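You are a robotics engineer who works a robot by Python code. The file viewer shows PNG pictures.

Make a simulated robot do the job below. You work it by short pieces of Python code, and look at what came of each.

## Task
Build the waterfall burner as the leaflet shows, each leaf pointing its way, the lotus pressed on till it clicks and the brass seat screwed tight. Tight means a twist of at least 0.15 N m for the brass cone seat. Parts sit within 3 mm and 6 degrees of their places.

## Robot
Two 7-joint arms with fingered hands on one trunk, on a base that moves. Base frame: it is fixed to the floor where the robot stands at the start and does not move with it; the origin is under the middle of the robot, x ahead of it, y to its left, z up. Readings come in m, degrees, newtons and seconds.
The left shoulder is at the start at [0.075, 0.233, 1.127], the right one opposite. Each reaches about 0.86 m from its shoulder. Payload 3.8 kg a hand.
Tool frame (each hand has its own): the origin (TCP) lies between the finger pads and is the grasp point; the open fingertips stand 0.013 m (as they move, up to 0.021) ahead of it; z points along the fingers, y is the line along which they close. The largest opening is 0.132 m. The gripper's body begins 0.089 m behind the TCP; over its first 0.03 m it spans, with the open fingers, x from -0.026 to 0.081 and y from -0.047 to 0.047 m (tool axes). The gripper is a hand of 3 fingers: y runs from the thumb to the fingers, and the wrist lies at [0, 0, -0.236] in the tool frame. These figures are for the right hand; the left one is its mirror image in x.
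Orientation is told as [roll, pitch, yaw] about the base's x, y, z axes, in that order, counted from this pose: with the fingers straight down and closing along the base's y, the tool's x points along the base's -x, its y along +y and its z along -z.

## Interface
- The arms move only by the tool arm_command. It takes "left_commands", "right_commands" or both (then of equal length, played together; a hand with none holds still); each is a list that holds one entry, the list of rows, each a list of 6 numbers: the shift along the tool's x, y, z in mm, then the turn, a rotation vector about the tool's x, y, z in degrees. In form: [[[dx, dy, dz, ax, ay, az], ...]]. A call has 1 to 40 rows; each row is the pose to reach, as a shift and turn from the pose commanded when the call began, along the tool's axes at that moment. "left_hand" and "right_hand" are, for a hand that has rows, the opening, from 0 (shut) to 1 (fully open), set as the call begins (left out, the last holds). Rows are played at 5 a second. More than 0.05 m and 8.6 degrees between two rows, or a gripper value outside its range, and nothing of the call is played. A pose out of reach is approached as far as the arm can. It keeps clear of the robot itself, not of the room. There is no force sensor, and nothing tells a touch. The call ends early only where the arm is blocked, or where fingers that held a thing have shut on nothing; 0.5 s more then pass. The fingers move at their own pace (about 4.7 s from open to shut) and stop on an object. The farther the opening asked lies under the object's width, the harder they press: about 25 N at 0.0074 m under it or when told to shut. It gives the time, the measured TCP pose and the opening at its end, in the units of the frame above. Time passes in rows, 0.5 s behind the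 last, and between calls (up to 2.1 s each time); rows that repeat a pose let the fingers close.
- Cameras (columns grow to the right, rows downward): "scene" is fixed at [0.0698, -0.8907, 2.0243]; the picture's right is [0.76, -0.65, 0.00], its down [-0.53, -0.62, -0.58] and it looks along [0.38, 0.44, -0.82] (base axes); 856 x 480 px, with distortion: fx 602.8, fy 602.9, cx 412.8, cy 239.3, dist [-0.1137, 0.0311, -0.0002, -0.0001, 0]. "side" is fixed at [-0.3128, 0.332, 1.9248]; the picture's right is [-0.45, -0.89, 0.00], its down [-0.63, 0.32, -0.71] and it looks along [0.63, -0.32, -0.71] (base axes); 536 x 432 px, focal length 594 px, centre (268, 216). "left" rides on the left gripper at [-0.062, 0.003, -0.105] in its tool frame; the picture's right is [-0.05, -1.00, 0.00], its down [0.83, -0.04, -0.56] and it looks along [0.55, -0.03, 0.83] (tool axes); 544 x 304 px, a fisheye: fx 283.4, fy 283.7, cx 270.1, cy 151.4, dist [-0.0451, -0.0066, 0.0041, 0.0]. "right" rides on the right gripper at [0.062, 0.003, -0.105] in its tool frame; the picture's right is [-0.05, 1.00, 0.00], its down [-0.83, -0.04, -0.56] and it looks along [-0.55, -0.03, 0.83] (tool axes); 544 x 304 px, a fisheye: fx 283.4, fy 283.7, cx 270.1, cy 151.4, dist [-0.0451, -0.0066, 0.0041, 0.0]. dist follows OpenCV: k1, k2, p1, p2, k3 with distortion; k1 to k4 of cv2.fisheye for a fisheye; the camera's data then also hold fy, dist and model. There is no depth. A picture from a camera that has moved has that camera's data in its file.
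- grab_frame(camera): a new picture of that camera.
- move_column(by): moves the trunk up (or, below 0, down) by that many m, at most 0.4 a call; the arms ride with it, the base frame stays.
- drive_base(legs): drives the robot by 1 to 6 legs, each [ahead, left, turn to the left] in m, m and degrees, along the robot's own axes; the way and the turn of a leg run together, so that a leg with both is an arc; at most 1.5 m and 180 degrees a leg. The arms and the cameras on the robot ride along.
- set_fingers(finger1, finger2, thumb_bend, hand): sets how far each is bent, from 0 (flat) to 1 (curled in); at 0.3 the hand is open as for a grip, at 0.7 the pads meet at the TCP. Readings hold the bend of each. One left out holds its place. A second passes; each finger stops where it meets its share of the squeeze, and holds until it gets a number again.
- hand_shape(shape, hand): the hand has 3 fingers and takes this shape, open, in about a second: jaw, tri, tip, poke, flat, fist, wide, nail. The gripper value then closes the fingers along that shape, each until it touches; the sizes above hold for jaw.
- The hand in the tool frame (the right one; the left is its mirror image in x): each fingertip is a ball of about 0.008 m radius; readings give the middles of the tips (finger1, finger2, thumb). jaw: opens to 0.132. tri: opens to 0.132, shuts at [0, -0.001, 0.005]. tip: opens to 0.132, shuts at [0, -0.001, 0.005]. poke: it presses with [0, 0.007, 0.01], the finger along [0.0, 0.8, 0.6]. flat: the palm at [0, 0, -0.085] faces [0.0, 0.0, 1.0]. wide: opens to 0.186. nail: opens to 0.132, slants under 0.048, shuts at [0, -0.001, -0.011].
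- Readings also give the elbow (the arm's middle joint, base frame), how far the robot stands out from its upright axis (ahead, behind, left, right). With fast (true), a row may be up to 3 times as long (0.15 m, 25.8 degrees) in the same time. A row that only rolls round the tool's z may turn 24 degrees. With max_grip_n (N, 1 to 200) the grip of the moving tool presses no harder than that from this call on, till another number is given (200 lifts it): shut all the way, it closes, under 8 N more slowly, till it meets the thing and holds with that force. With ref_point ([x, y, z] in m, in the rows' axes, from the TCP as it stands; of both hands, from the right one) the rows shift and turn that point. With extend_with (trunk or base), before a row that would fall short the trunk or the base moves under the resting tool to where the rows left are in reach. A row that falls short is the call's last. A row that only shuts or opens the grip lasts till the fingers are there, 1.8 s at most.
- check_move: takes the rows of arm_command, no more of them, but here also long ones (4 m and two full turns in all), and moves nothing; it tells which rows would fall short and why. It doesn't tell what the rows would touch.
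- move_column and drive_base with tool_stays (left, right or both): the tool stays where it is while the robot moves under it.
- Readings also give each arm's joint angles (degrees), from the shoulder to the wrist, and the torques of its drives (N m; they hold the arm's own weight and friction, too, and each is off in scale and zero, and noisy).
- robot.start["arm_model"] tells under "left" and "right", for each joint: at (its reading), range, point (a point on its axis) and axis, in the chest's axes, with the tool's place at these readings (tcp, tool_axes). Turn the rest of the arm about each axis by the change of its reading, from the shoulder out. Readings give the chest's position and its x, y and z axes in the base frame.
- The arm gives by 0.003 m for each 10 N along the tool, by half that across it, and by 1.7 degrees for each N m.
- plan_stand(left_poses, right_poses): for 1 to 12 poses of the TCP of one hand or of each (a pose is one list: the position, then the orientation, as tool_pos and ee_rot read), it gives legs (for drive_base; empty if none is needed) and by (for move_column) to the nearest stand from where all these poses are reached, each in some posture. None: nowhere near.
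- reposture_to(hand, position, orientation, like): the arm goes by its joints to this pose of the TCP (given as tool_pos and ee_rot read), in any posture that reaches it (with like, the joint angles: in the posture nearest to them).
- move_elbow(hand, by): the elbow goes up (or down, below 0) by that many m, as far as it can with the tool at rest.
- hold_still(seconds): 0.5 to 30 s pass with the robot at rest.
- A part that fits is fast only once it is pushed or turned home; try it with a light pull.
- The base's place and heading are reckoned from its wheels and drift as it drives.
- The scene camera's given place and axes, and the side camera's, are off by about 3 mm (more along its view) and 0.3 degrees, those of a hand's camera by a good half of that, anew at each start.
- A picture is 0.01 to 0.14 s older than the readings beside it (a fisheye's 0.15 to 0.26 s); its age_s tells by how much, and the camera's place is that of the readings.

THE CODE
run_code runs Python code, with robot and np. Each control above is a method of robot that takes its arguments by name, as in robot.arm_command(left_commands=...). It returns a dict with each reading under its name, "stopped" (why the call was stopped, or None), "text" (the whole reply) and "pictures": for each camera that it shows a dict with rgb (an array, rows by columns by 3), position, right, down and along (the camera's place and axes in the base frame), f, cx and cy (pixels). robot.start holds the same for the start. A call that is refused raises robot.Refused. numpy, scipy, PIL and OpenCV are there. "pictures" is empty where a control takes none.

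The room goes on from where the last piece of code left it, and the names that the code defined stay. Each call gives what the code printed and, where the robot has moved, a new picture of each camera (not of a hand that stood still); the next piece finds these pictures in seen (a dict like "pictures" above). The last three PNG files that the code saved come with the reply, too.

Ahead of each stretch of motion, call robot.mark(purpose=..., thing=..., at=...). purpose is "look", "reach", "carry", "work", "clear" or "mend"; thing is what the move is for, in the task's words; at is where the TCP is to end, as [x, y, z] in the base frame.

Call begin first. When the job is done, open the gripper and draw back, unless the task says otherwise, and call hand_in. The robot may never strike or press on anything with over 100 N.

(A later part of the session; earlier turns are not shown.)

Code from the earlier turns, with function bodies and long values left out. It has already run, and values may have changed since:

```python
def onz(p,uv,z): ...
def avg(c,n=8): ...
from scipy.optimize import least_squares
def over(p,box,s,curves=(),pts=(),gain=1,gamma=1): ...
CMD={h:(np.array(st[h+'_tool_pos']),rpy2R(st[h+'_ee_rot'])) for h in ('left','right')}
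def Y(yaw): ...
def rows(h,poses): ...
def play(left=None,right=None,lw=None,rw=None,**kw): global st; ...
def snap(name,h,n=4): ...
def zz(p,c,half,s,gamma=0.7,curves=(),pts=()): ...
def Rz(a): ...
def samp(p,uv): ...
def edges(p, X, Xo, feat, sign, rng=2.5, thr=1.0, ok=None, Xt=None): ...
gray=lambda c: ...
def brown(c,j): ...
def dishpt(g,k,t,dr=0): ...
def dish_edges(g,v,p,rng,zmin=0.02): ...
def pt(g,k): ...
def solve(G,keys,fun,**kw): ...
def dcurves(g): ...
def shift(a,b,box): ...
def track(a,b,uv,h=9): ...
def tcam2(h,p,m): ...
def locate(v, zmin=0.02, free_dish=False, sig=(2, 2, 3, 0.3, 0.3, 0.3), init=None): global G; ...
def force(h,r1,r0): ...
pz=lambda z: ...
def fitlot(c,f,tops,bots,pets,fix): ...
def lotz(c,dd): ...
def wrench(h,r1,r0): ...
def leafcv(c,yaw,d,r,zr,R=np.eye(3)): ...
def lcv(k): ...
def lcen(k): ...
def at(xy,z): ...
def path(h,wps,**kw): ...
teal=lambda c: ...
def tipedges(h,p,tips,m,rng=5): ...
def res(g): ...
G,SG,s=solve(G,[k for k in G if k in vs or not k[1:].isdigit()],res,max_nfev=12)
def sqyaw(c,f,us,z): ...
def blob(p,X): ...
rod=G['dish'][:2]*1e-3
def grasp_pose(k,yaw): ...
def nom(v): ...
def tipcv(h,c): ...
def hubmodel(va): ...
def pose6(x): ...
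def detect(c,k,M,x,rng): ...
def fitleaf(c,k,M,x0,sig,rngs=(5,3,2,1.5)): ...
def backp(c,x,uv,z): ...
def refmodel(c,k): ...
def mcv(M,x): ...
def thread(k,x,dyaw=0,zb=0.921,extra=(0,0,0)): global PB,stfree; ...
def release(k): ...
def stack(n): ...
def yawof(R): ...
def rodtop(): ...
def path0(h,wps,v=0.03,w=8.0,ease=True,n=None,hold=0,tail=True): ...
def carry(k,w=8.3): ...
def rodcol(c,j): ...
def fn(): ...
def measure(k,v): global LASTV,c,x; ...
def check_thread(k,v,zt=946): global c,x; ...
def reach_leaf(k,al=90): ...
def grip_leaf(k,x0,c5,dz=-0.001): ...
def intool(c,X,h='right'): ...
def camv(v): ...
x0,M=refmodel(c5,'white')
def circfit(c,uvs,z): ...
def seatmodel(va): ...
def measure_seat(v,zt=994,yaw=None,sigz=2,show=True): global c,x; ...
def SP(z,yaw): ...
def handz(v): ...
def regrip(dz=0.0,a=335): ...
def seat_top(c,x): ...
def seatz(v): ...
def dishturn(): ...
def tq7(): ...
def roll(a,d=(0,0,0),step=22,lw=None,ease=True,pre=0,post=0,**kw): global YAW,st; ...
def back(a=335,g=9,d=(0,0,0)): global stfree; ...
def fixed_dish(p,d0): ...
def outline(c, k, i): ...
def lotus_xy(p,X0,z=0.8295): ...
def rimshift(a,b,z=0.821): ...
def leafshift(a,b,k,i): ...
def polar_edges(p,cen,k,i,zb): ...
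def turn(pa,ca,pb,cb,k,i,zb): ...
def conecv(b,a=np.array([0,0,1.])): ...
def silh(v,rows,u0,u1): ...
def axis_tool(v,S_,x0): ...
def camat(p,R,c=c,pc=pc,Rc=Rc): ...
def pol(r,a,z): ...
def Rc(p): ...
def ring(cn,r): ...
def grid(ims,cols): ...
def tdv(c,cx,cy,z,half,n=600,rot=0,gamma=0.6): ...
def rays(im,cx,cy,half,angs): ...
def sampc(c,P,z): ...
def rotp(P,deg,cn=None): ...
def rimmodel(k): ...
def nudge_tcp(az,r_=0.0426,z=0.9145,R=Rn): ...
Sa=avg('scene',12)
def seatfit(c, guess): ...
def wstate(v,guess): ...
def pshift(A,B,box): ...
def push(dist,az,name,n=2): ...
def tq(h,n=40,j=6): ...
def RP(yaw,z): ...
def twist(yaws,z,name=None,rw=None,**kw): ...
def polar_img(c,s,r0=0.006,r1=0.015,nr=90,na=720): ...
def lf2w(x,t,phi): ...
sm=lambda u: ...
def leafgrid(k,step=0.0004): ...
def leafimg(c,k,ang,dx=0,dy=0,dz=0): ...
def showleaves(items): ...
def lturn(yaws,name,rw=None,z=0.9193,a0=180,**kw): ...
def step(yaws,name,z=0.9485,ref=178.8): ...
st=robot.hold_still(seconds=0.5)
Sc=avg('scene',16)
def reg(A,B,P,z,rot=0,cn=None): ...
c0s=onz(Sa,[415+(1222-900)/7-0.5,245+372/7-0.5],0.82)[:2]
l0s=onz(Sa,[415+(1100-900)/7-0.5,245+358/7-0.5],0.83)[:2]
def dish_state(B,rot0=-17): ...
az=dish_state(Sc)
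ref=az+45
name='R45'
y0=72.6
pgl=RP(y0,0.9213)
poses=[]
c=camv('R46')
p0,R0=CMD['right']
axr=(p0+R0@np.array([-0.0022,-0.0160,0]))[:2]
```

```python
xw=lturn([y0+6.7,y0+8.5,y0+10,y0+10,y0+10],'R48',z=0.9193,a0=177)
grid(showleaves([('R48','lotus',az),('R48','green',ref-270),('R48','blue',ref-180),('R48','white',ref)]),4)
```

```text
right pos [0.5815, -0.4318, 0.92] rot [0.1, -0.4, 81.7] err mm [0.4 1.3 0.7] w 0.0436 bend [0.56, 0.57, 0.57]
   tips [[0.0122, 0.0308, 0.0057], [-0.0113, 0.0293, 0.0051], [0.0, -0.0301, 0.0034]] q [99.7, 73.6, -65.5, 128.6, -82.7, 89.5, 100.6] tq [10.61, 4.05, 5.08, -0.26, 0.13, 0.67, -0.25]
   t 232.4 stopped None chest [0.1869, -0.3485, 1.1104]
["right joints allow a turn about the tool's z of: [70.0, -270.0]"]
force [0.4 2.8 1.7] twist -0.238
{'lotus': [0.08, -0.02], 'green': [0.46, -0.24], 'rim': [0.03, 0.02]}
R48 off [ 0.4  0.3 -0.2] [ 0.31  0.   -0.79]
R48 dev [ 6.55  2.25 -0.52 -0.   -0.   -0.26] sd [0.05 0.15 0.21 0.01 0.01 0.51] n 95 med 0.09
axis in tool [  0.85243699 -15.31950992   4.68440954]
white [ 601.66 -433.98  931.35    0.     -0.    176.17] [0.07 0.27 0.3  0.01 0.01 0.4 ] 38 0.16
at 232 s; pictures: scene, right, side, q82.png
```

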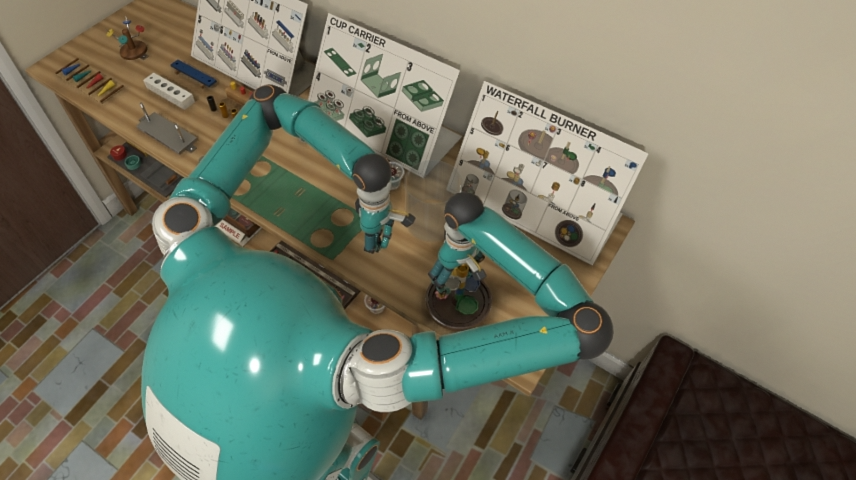

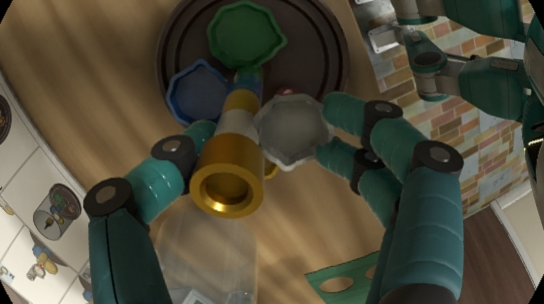

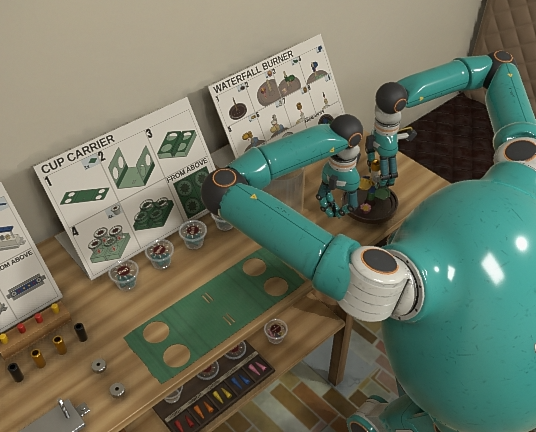

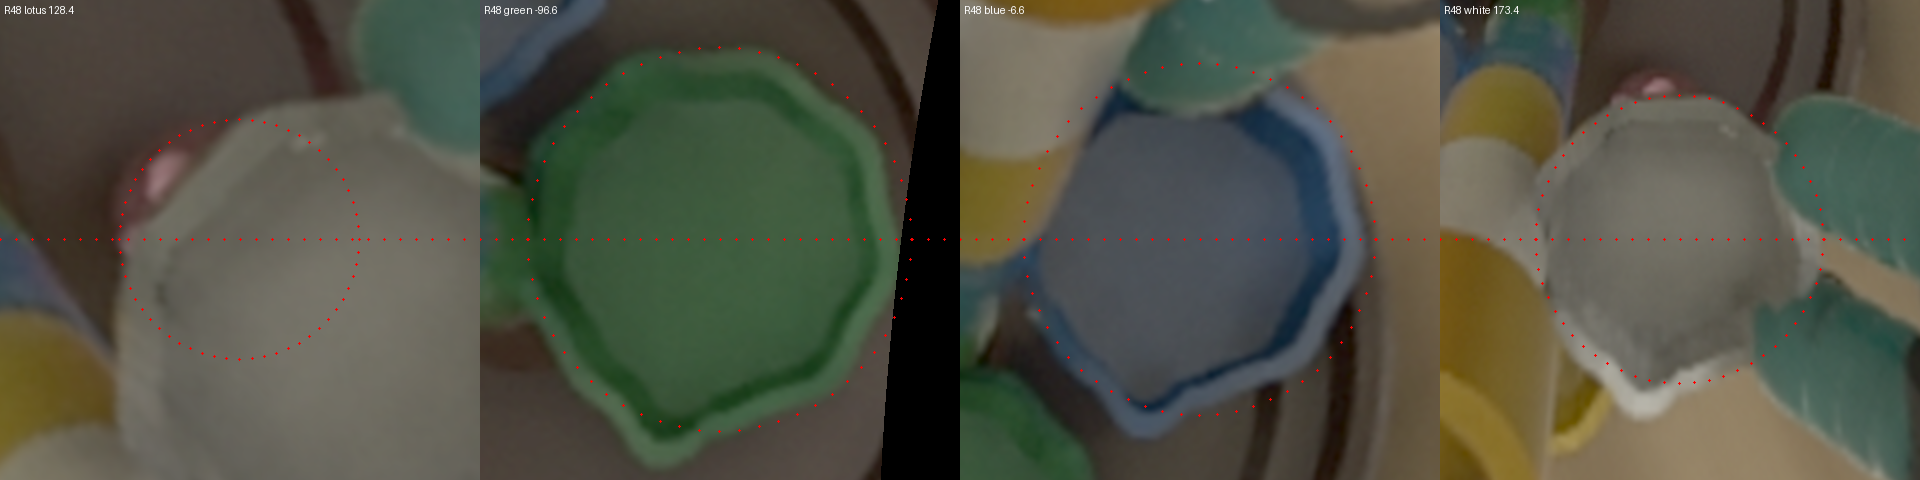

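```python
p0,R0=CMD['right']
robot.mark(purpose='clear',thing='white leaf',at=[float(v) for v in p0])
play(right=[(p0,R0)]*2,rw=0.066)
print(st['right_width'])
if st['right_width']<0.060: play(right=[(p0,R0)]*2)
snap('R49','right'); locate('R49',zmin=0.2,sig=(5,5,3,.01,.01,.4),init=G['R46']); c=camv('R49')
print('axis in tool',intool(c,at(rod,0.915),'right')*1e3)
xw,_=fitleaf(c,'white',M[-1:],np.r_[rod*1e3,931.2,0,0,175],np.array([1,1,.3,.01,.01,5]))
grid(showleaves([('R49','lotus',az),('R49','green',ref-270),('R49','blue',ref-180),('R49','white',ref)]),4)
```

```text
right pos [0.5802, -0.433, 0.9191] rot [0.2, 0.2, 82.5] err mm [-0.9  0.1 -0.2] w 0.065 bend [0.5, 0.5, 0.5]
   tips [[0.0119, 0.0403, 0.0048], [-0.0117, 0.0407, 0.0048], [0.0008, -0.0418, 0.004]] q [99.7, 73.3, -65.6, 128.3, -82.5, 89.9, 99.9] tq [11.38, 4.54, 6.32, -0.91, -0.01, 0.02, -0.02]
   t 233.8 stopped None chest [0.1871, -0.3488, 1.1104]
["right joints allow a turn about the tool's z of: [70.0, -270.0]"]
0.065
R49 off [0.2 0.6 0.3] [-0.04  0.31 -0.09]
R49 dev [ 5.6   0.94 -1.36 -0.    0.    0.15] sd [0.05 0.13 0.16 0.01 0.01 0.42] n 106 med 0.09
axis in tool [ -0.45774125 -16.08077024   3.83567915]
white [ 601.29 -434.49  931.51    0.     -0.    175.9 ] [0.07 0.29 0.36 0.01 0.01 0.4 ] 48 0.17
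at 234 s; pictures: scene, right, side, q83.png
```

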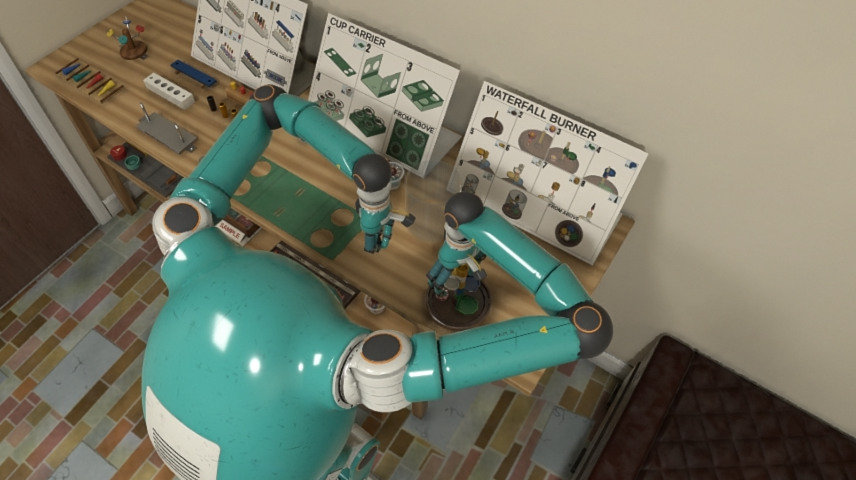

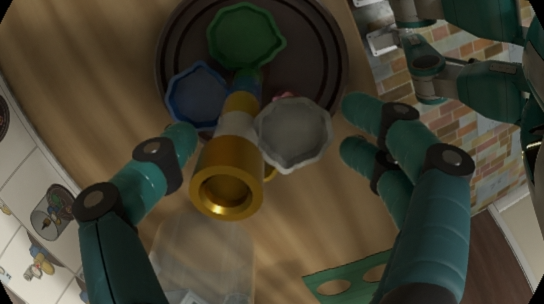

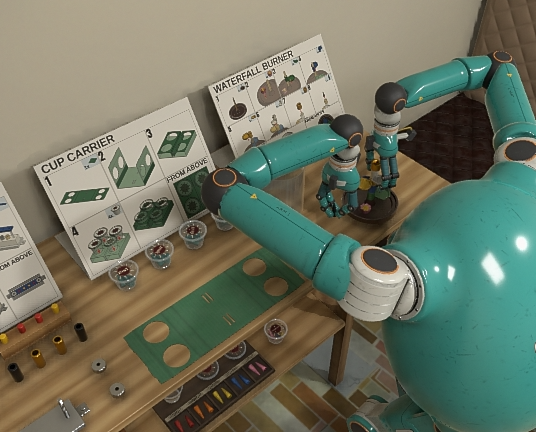

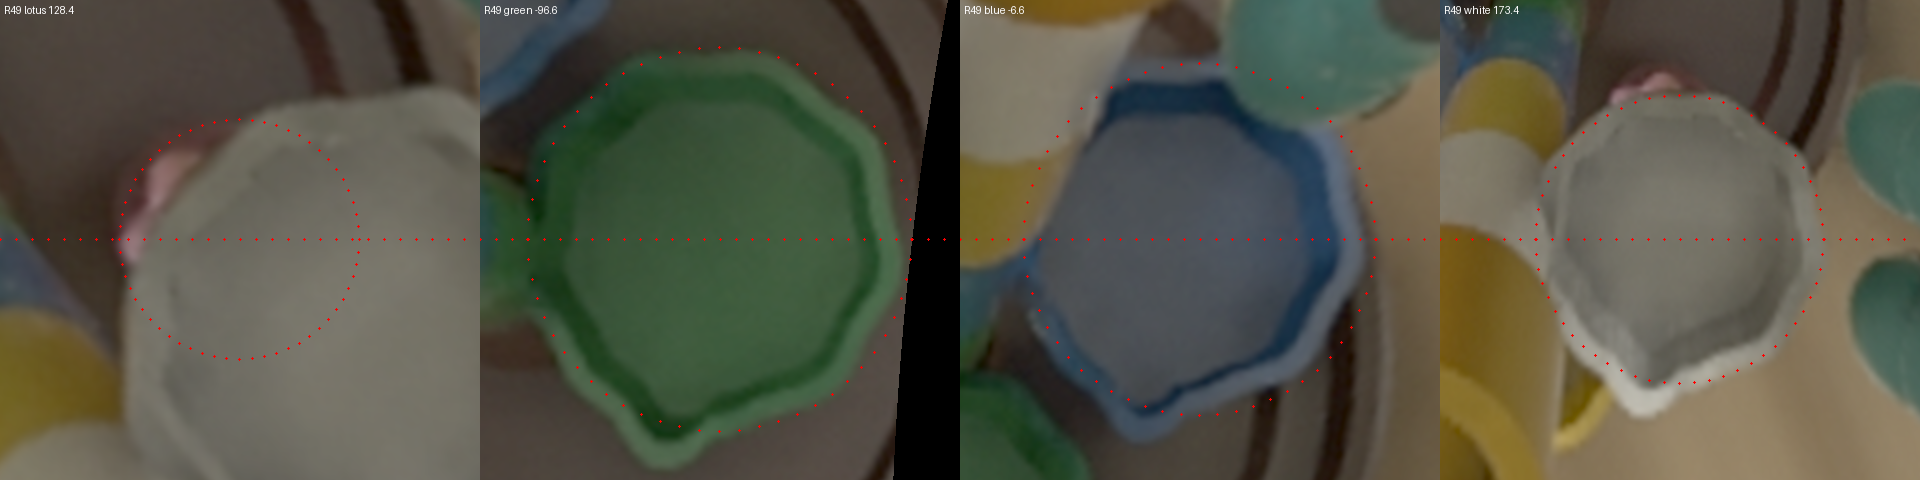

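```python
p0,R0=CMD['right']; ya=yawof(R0)
axr=np.array([0.5968,-0.4357]); NEST=np.array([0.0010,0.0022,0])
pg=RP(58,0.949)
robot.mark(purpose='reach',thing='brass seat',at=[float(v) for v in pg[0]])
play(right=[(p0+[0,0,0.005],R0),(p0+[0.001,0,0.015],Y(ya-2))])
play(right=path('right',[(at((p0[:2]+pg[0][:2])/2,0.945),Y(70)),pg],v=0.008,tail=2),rw=0.032); stfreeR=st
snap('R50','right'); locate('R50',zmin=0.2,sig=(5,5,3,.01,.01,.4),init=G['R49']); c=camv('R50')
print('seat in tool',intool(c,at(rod,0.953),'right')*1e3)
grid([over(c,(170,0,380,200),4,[ring(at(rod,0.953),0.013)],gamma=0.6)]+showleaves([('R50','white',ref)]),2)
```

```text
right pos [0.581, -0.4339, 0.9341] rot [0.2, 0.0, 80.5] err mm [-1.1 -0.8 -0.2] w 0.0651 bend [0.5, 0.5, 0.5]
   tips [[0.0119, 0.0403, 0.0048], [-0.0117, 0.0407, 0.0048], [0.0008, -0.0418, 0.004]] q [101.2, 73.7, -64.5, 127.8, -80.3, 91.2, 101.5] tq [12.33, 4.9, 6.09, -1.2, 0.1, 0.1, 0.04]
   t 234.7 stopped None chest [0.1871, -0.3488, 1.1104]
["right joints allow a turn about the tool's z of: [70.0, -270.0]"]
right pos [0.5987, -0.436, 0.9498] rot [0.0, 0.1, 58.2] err mm [-0.5  0.   0.8] w 0.0337 bend [0.6, 0.61, 0.6]
   tips [[0.0129, 0.0241, 0.0053], [-0.0113, 0.0241, 0.0054], [0.0, -0.0247, 0.0046]] q [102.9, 74.2, -64.3, 124.3, -78.8, 92.6, 120.5] tq [11.12, 4.33, 5.97, -1.4, -0.1, 0.03, -0.07]
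   t 236.4 stopped None chest [0.187, -0.3488, 1.1104]
["right joints allow a turn about the tool's z of: [50.0, -290.0]"]
R50 off [ 0.1  0.5 -1.2] [-0.04  0.14  0.26]
R50 dev [ 6.78  0.86 -1.1   0.    0.    0.15] sd [0.07 0.1  0.29 0.01 0.01 0.42] n 86 med 0.1
seat in tool [ 0.5790254   3.55332253 -4.20206806]
at 236 s; pictures: scene, right, side, q84.png
```

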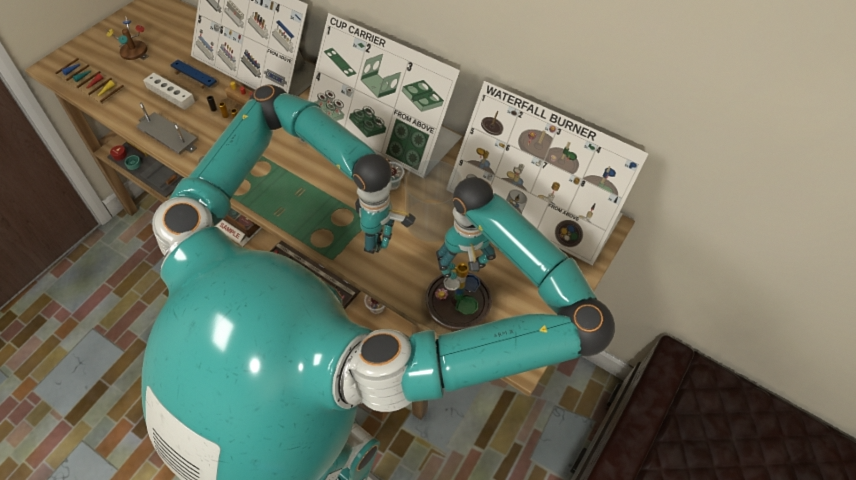

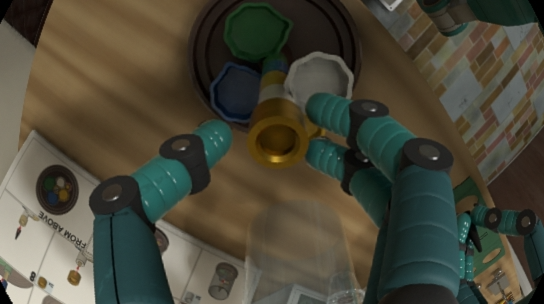

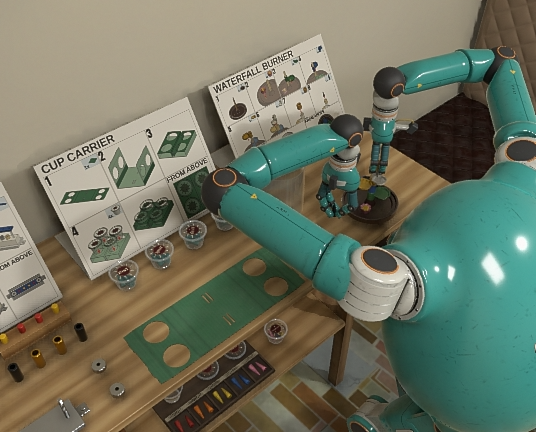

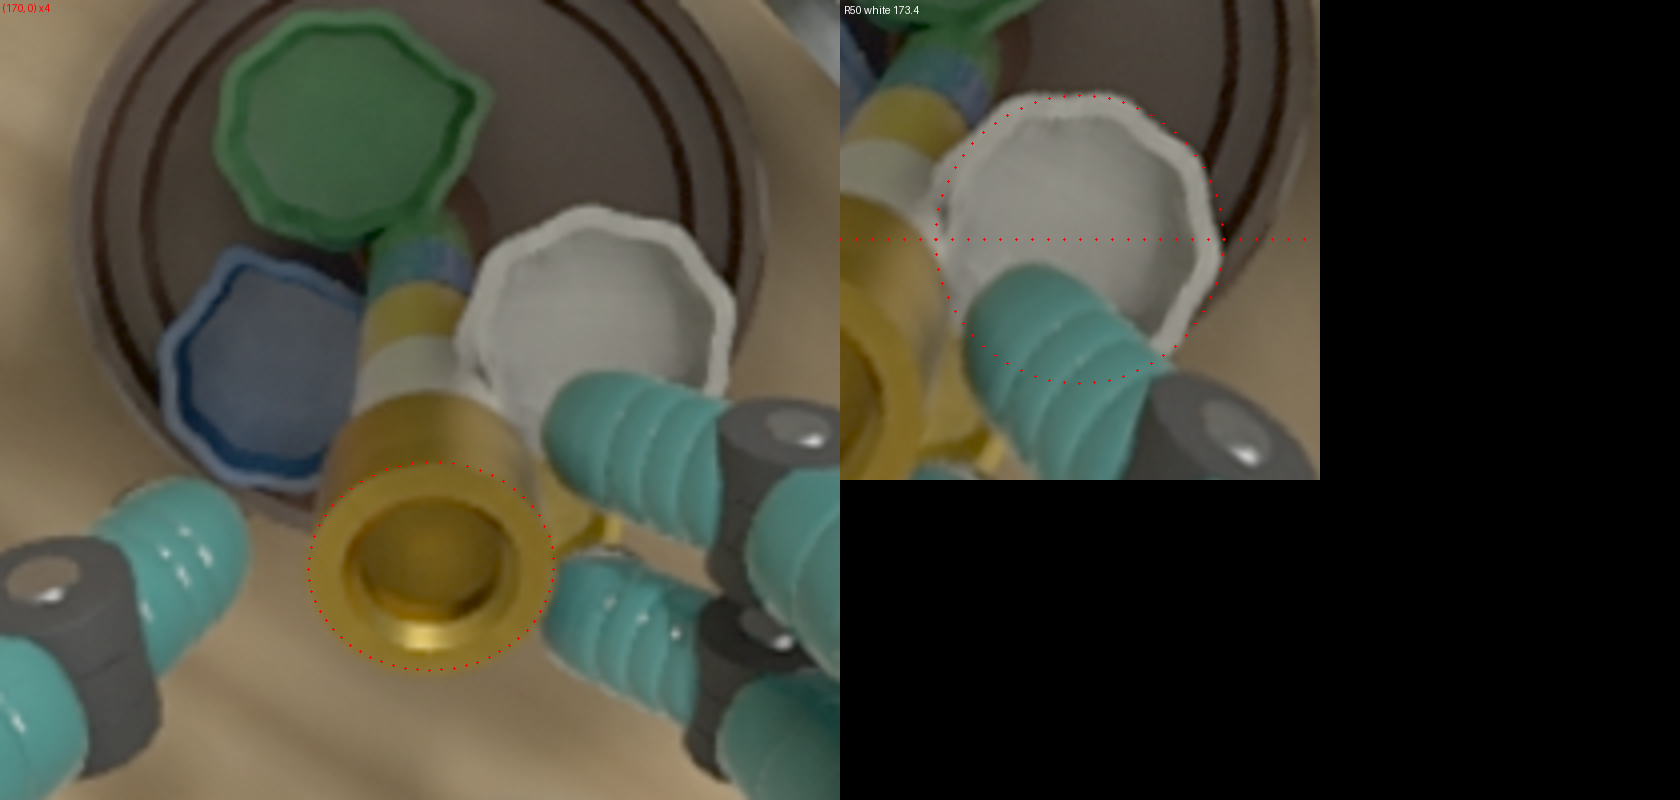

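```python
p0,R0=CMD['right']
axr=(p0+R0@np.array([0.0006,0.0036,0]))[:2]; NEST=np.array([0.0013,0.0022,0]); print(axr)
Sa2=avg('scene',12)
robot.mark(purpose='work',thing='brass seat',at=[float(v) for v in RP(51,0.9455)[0]])
play(right=[RP(58,0.9487)]*4,rw=0.0,max_grip_n=200)
def step(yaws,name,z=0.9455):
    twist(yaws,z)
    snap(name,'right'); locate(name,zmin=0.2,sig=(5,5,3,.01,.01,.4),init=G['R50']); c=camv(name)
    print('seat in tool',intool(c,at(rod,0.953),'right')*1e3)
    grid([over(c,(170,0,380,200),2,gamma=0.6)]+showleaves([(name,'green',ref-270),(name,'blue',ref-180),(name,'white',ref)]),4)
step([58,57.5,55,52.5,51,51,51],'R51')
```

```text
[ 0.5958247  -0.43461889]
right pos [0.597, -0.4357, 0.9485] rot [0.0, 0.1, 58.2] err mm [-1.4 -1.  -0.2] w 0.0167 bend [0.65, 0.66, 0.65]
   tips [[0.0116, 0.0173, 0.0057], [-0.013, 0.0141, 0.0053], [-0.0001, -0.0163, 0.0045]] q [102.9, 74.0, -64.4, 124.4, -78.9, 92.5, 120.7] tq [11.94, 4.06, 6.18, -1.53, -0.17, 0.22, -0.03]
   t 237.7 stopped None chest [0.1872, -0.3487, 1.1103]
["right joints allow a turn about the tool's z of: [50.0, -290.0]"]
right pos [0.5979, -0.435, 0.9481] rot [0.2, -0.1, 51.4] err mm [-0.5 -0.   2.6] w 0.0173 bend [0.65, 0.66, 0.65]
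   tips [[0.0116, 0.0173, 0.0057], [-0.0118, 0.0154, 0.0038], [0.0003, -0.0156, 0.0027]] q [102.7, 74.3, -64.4, 124.4, -79.0, 92.1, 127.1] tq [9.78, 4.05, 4.95, -0.89, 0.22, 0.1, 0.11]
   t 239.2 stopped None chest [0.1869, -0.3487, 1.1104]
["right joints allow a turn about the tool's z of: [40.0, -300.0]"]
force [1.3 0.3 3. ] twist 0.122
{'lotus': [-0.0, 0.0], 'green': [-0.1, 0.06], 'rim': [-0.0, -0.01]}
R51 off [0.3 0.5 2.3] [0.15 0.19 0.53]
R51 dev [6.28 1.72 0.37 0.   0.   0.13] sd [0.08 0.1  0.27 0.01 0.01 0.41] n 87 med 0.13
seat in tool [ 1.62520185  1.22810764 -6.23203355]
at 239 s; pictures: scene, right, side, q85.png
```

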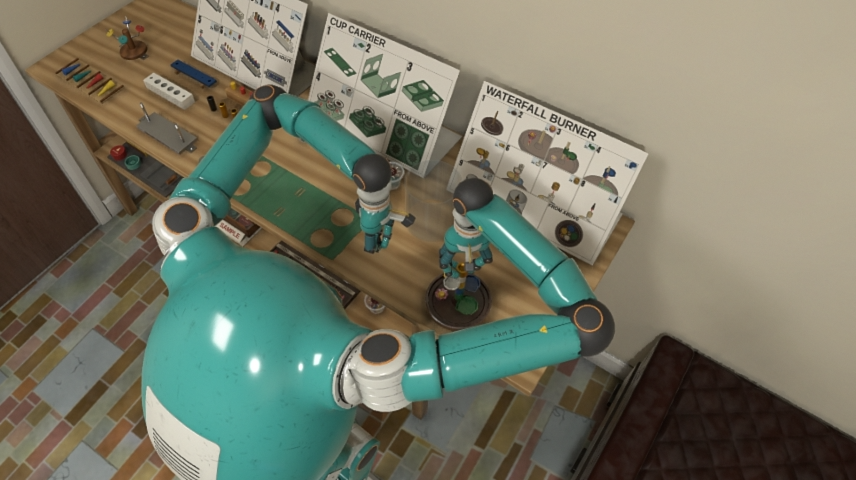

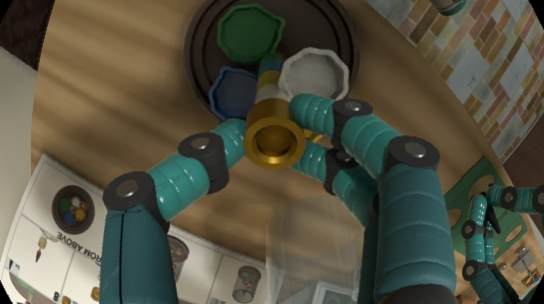

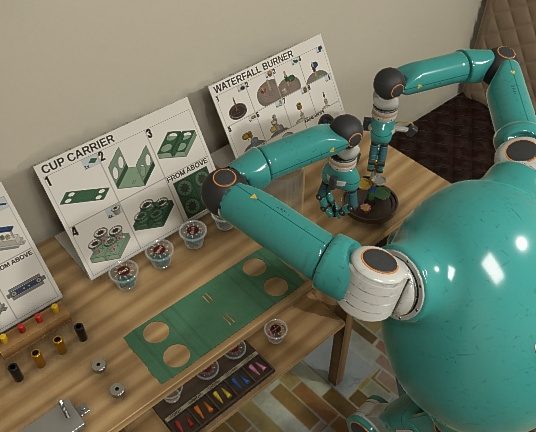

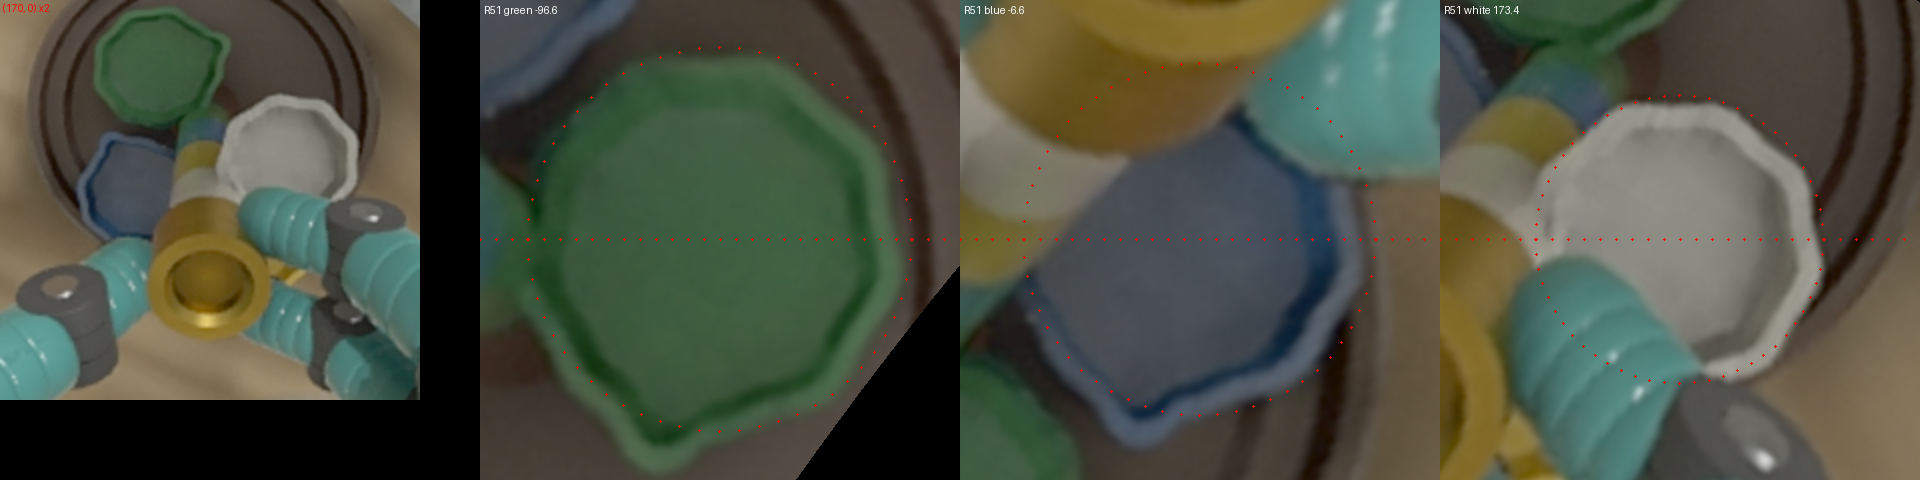

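```python
step([48.5,46,46,46],'R52')
```

```text
right pos [0.5974, -0.4351, 0.948] rot [0.3, -0.3, 46.5] err mm [-0.9  0.1  2.5] w 0.0174 bend [0.65, 0.66, 0.65]
   tips [[0.0116, 0.0152, 0.0048], [-0.0118, 0.0154, 0.0038], [0.0003, -0.0156, 0.0027]] q [103.5, 74.6, -65.7, 124.7, -78.9, 91.2, 132.2] tq [10.01, 3.71, 4.48, -0.54, 0.57, -0.23, 0.19]
   t 240.1 stopped None chest [0.1869, -0.3489, 1.1108]
["right joints allow a turn about the tool's z of: [40.0, -300.0]"]
force [ 2.7 -1.1  4.2] twist 0.202
{'lotus': [0.02, 0.01], 'green': [-0.45, 0.31], 'rim': [-0.04, 0.08]}
R52 off [ 0.6 -0.1  0.3] [0.38 0.04 0.38]
R52 dev [6.41 2.07 0.13 0.   0.   0.15] sd [0.09 0.1  0.28 0.01 0.01 0.43] n 86 med 0.1
seat in tool [ 1.88287202  1.05203428 -6.47024529]
at 240 s; pictures: scene, right, side, q86.png
```

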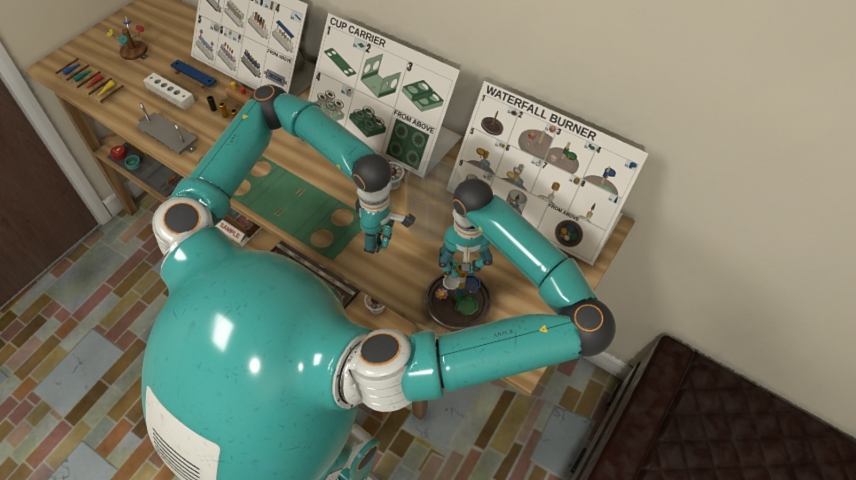

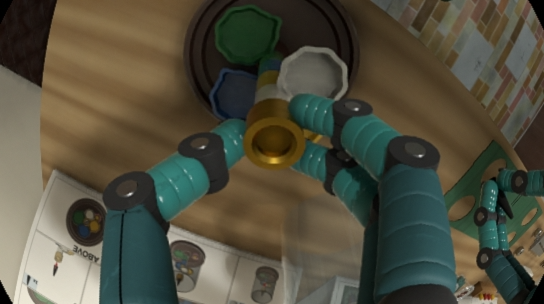

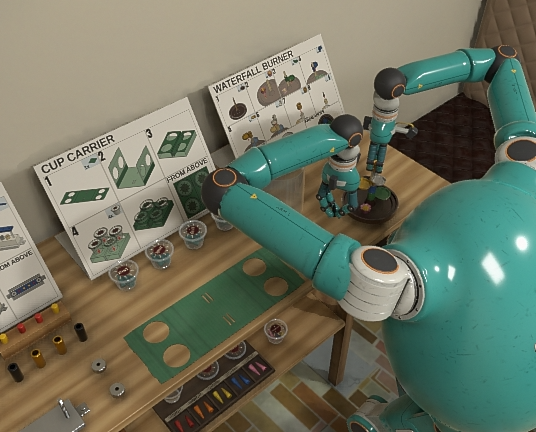

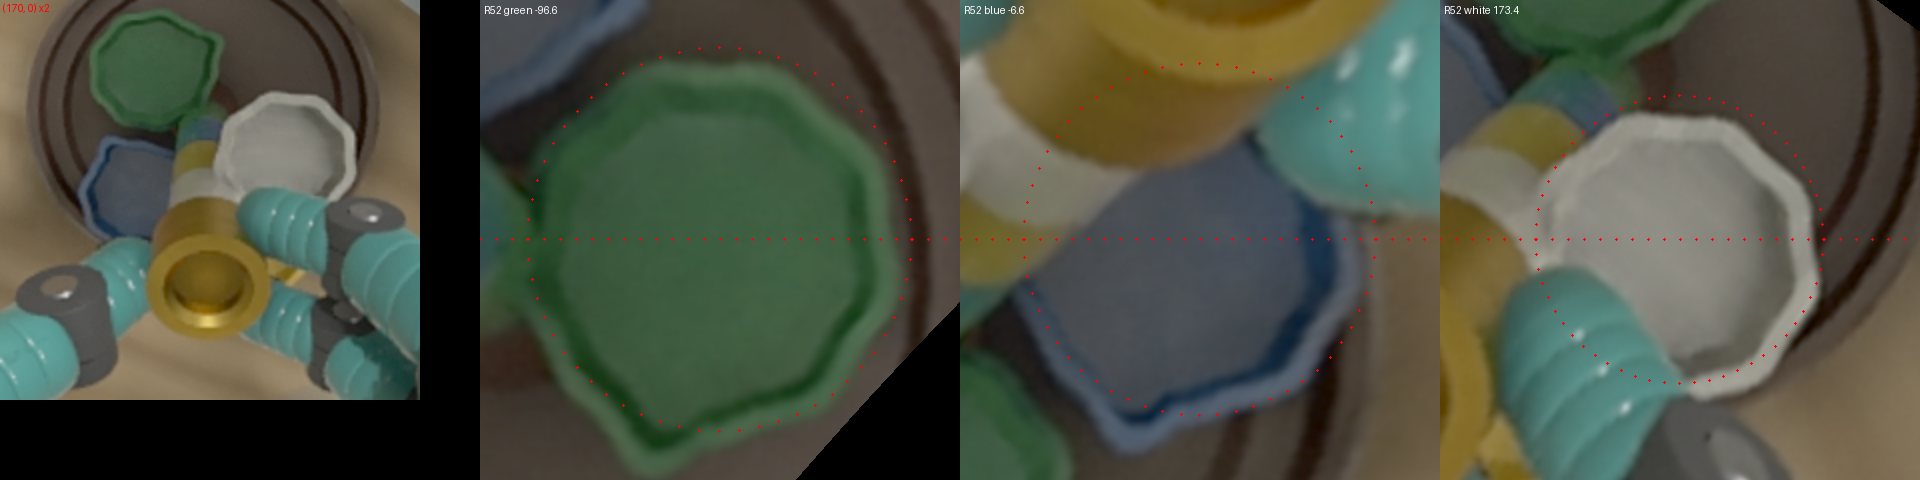

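```python
robot.mark(purpose='clear',thing='brass seat',at=[0.63,-0.66,1.0])
play(right=[RP(46.3,0.9475)]*3,rw=0.04); print(st['right_width'])
Sc=avg('scene',16); az=dish_state(Sc); ref=az+45
name='R53'
snap(name,'right'); locate(name,zmin=0.2,sig=(5,5,3,.01,.01,.4),init=G['R50']); c=camv(name)
grid([over(c,(150,0,390,240),2,gamma=0.6)]+showleaves([(name,'green',ref-270),(name,'blue',ref-180),(name,'white',ref)]),4)
snap('L43','left'); over(nom('L43'),(210,80,310,180),8,gamma=0.55).save(fn())
```

```text
right pos [0.5979, -0.4361, 0.9479] rot [0.2, -0.3, 46.1] err mm [-0.4 -0.9  0.4] w 0.0401 bend [0.58, 0.58, 0.58]
   tips [[0.0121, 0.0276, 0.0051], [-0.0121, 0.0286, 0.0052], [-0.001, -0.0284, 0.0038]] q [103.6, 74.6, -65.7, 124.7, -78.8, 91.2, 132.5] tq [11.76, 4.61, 6.15, -0.97, 0.05, -0.01, 0.04]
   t 241.2 stopped None chest [0.1869, -0.3488, 1.1108]
["right joints allow a turn about the tool's z of: [40.0, -300.0]"]
0.0401
dish shift [-8.25 -2.06] lotus az 128.7 r 39.32
R53 off [-0.6 -0.1 -0.9] [ 0.3   0.13 -0.2 ]
R53 dev [ 6.15  2.14 -1.54  0.   -0.    0.12] sd [0.09 0.09 0.26 0.01 0.01 0.42] n 88 med 0.09
L43 off [-0.9 -0.1  0.3] [-0.18  0.04 -0.01]
at 241 s; pictures: scene, right, side, q87.png, q88.png
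```

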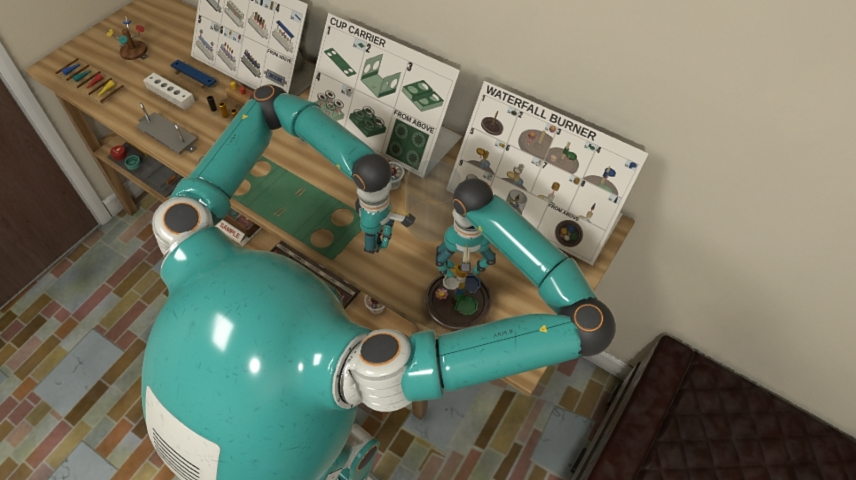

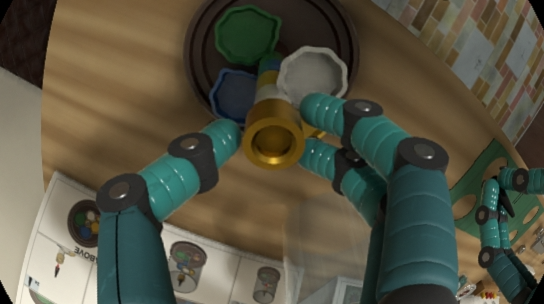

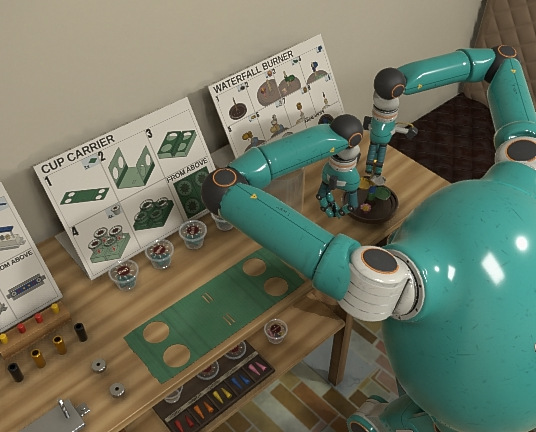

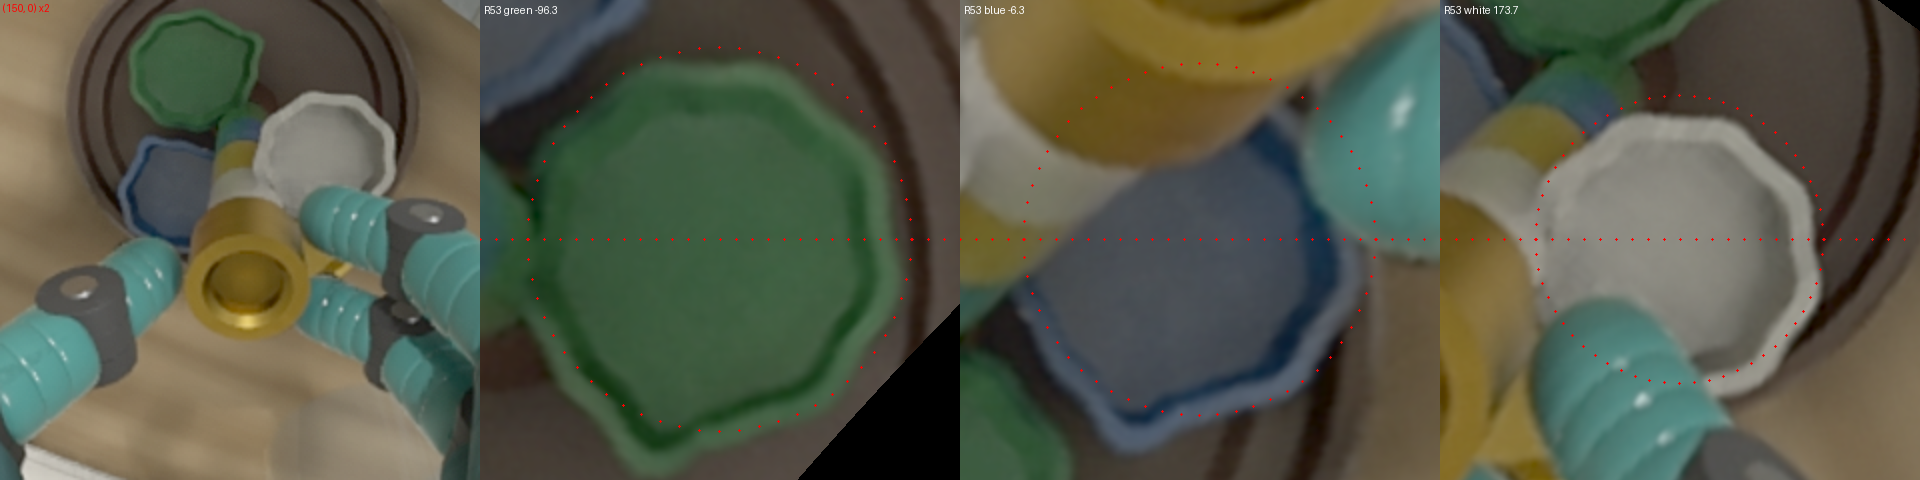

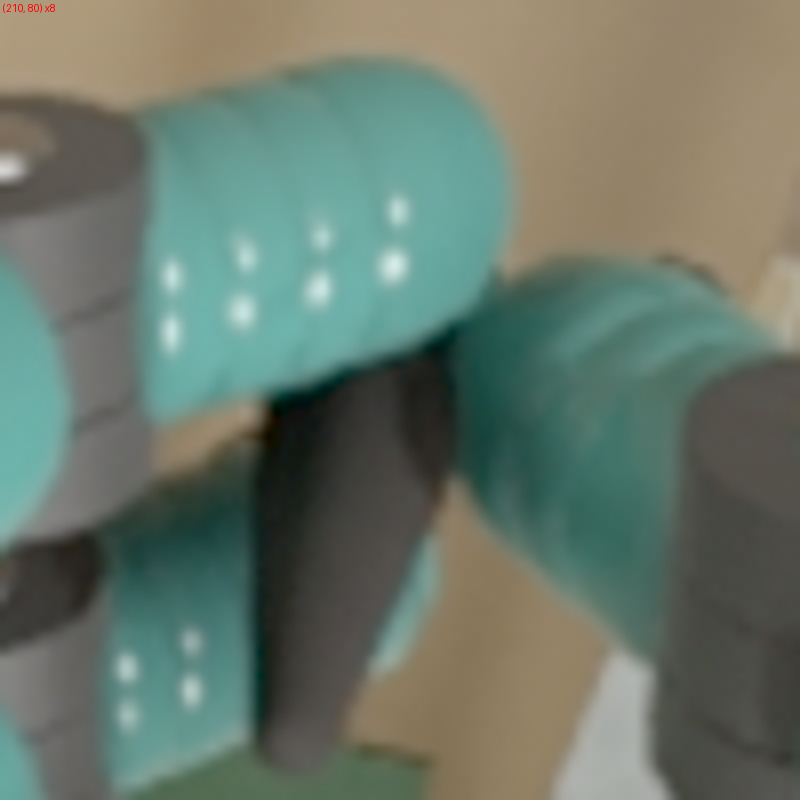

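```python
p0,R0=CMD['right']
posesR=path('right',[(p0+[0,-0.001,0.03],R0,0.012),(p0+[0.006,-0.05,0.058],R0),(np.array([0.64,-0.66,1.01]),R0)],v=0.03,tail=1)
axc=np.array([0.5957,-0.4362]); Rk=Y(-62); CN=np.array([0.0002,0.0046,0])
ph=at(axc,0.992)-Rk@CN
pl0=CMD['left'][0]
posesL=[CMD['left']]*4+path('left',[(np.array([0.535,-0.325,0.985]),Rk),(np.array([0.575,-0.405,1.002]),Rk),(ph,Rk)],v=0.022,tail=2)
n=max(len(posesL),len(posesR)); posesL+= [posesL[-1]]*(n-len(posesL)); posesR+=[posesR[-1]]*(n-len(posesR))
for a_,b_ in zip(posesL,posesR): print(np.round(a_[0],3),np.round(b_[0],3),round(np.linalg.norm((a_[0]-b_[0])[:2]),3))
ck=robot.check_move(left_commands=[rows('left',posesL)],right_commands=[rows('right',posesR)]); print(ck['text'][:300])
```

```text
[ 0.505 -0.265  0.935] [ 0.598 -0.435  0.951] 0.194
[ 0.505 -0.265  0.935] [ 0.598 -0.435  0.958] 0.194
[ 0.505 -0.265  0.935] [ 0.598 -0.436  0.969] 0.195
[ 0.505 -0.265  0.935] [ 0.599 -0.439  0.982] 0.197
[ 0.507 -0.27   0.941] [ 0.602 -0.465  0.999] 0.217
[ 0.512 -0.279  0.951] [ 0.606 -0.493  1.006] 0.234
[ 0.519 -0.294  0.966] [ 0.61  -0.519  1.007] 0.243
[ 0.527 -0.31   0.977] [ 0.614 -0.546  1.008] 0.252
[ 0.536 -0.326  0.985] [ 0.62  -0.573  1.009] 0.261
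[ 0.544 -0.344  0.991] [ 0.626 -0.601  1.01 ] 0.27
[ 0.554 -0.363  0.996] [ 0.633 -0.63   1.01 ] 0.279
[ 0.563 -0.382  1.   ] [ 0.637 -0.649  1.01 ] 0.278
[ 0.573 -0.401  1.002] [ 0.64  -0.659  1.01 ] 0.267
[ 0.582 -0.419  1.   ] [ 0.64 -0.66  1.01] 0.247
[ 0.588 -0.432  0.995] [ 0.64 -0.66  1.01] 0.234
[ 0.591 -0.438  0.992] [ 0.64 -0.66  1.01] 0.228
[ 0.592 -0.438  0.992] [ 0.64 -0.66  1.01] 0.227
[ 0.592 -0.439  0.992] [ 0.64 -0.66  1.01] 0.227
every row is in reach
left fingertips at the last pose, as now bent (base frame): [[0.603, -0.444, 0.986], [0.595, -0.421, 0.986], [0.586, -0.44, 0.987]]
right fingertips at the last pose, as now bent (base frame): [[0.611, -0.649, 1.005], [0.628, -0.632, 1.005], [0.661, -0.68, 1.006]]
at 241 s; pictures: scene, side
```

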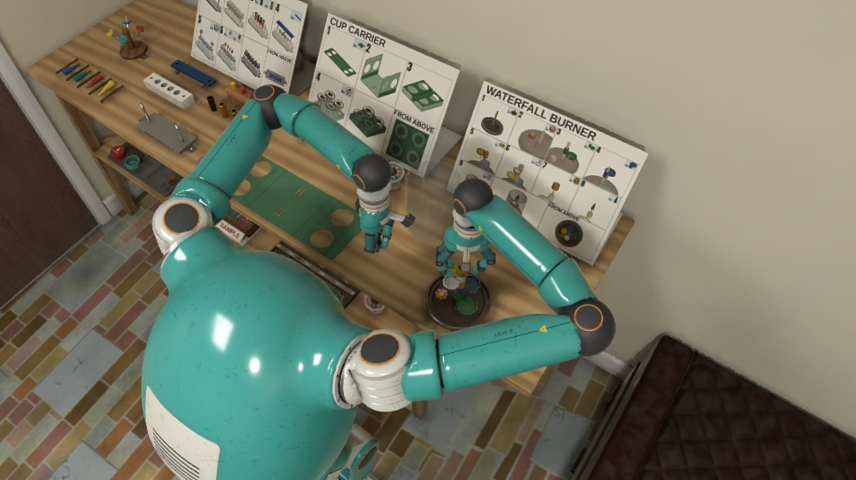

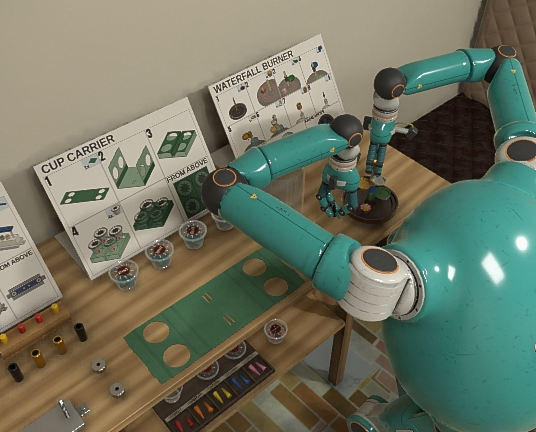

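```python
robot.mark(purpose='carry',thing='incense cone',at=[float(v) for v in ph])
play(left=posesL,right=posesR); stfree=st
snap('L44','left'); locate('L44',zmin=0.2,sig=(8,8,3,.01,.01,.4),init=np.r_[(rod-axc)*1e3,-1,0,0,0]); c=camv('L44')
print('seat top in tool',intool(c,at(rod,0.953),'left')*1e3)
grid([over(c,(160,0,380,200),4,dcurves(G)[:4]+[ring(at(rod,0.953),0.013)],gamma=0.6),zz(c,at(rod,0.953),40,10,0.6,[ring(at(rod,0.953),0.013),ring(at(rod,0.953),0.0094)])],2)
grid(showleaves([('L44','green',ref-270),('L44','blue',ref-180),('L44','yellow',ref-90),('L44','white',ref)]),4)
xw,_=fitleaf(c,'white',M[-1:],np.r_[rod*1e3,931.2,0,0,170],np.array([.5,.5,.3,.01,.01,5]))
```

```text
left pos [0.5913, -0.436, 0.9917] rot [0.0, 0.2, -61.9] err mm [-0.4  2.5 -0.3] w 0.0 bend [0.7, 0.69, 0.7]
   tips [[-0.0126, 0.0065, 0.0051], [0.012, 0.0103, 0.0048], [-0.0003, -0.0067, 0.0044]] q [126.7, 10.1, -69.2, 71.1, -80.6, 96.4, -76.8] tq [14.93, 5.98, 6.21, -1.34, -0.13, -0.23, 0.14]
right pos [0.6401, -0.6607, 1.0101] rot [0.2, -0.2, 46.1] err mm [ 0.1 -0.7  0.1] w 0.0403 bend [0.58, 0.58, 0.58]
   tips [[0.0121, 0.0276, 0.0051], [-0.0121, 0.0286, 0.0052], [-0.001, -0.0284, 0.0038]] q [94.0, 110.1, -59.3, 114.3, -69.4, 93.6, 88.8] tq [6.88, 4.95, 6.09, -2.12, 0.06, -0.04, 0.0]
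   t 244.9 stopped None chest [0.1869, -0.3488, 1.1108]
["left joints allow a turn about the tool's z of: [90.0, -280.0]", "right joints allow a turn about the tool's z of: [80.0, -260.0]"]
L44 off [-0.4  1.5 -0.7] [-0.09  0.08 -0.03]
L44 dev [ 6.64  1.21 -0.07 -0.    0.    0.03] sd [0.09 0.12 0.2  0.01 0.01 0.4 ] n 112 med 0.14
seat top in tool [ 0.13809715  4.19819284 38.95682229]
white [ 601.08 -435.32  931.27   -0.      0.    171.69] [0.22 0.48 0.31 0.01 0.01 1.03] 24 0.27
at 245 s; pictures: scene, right, left, side, q89.png, q90.png
```

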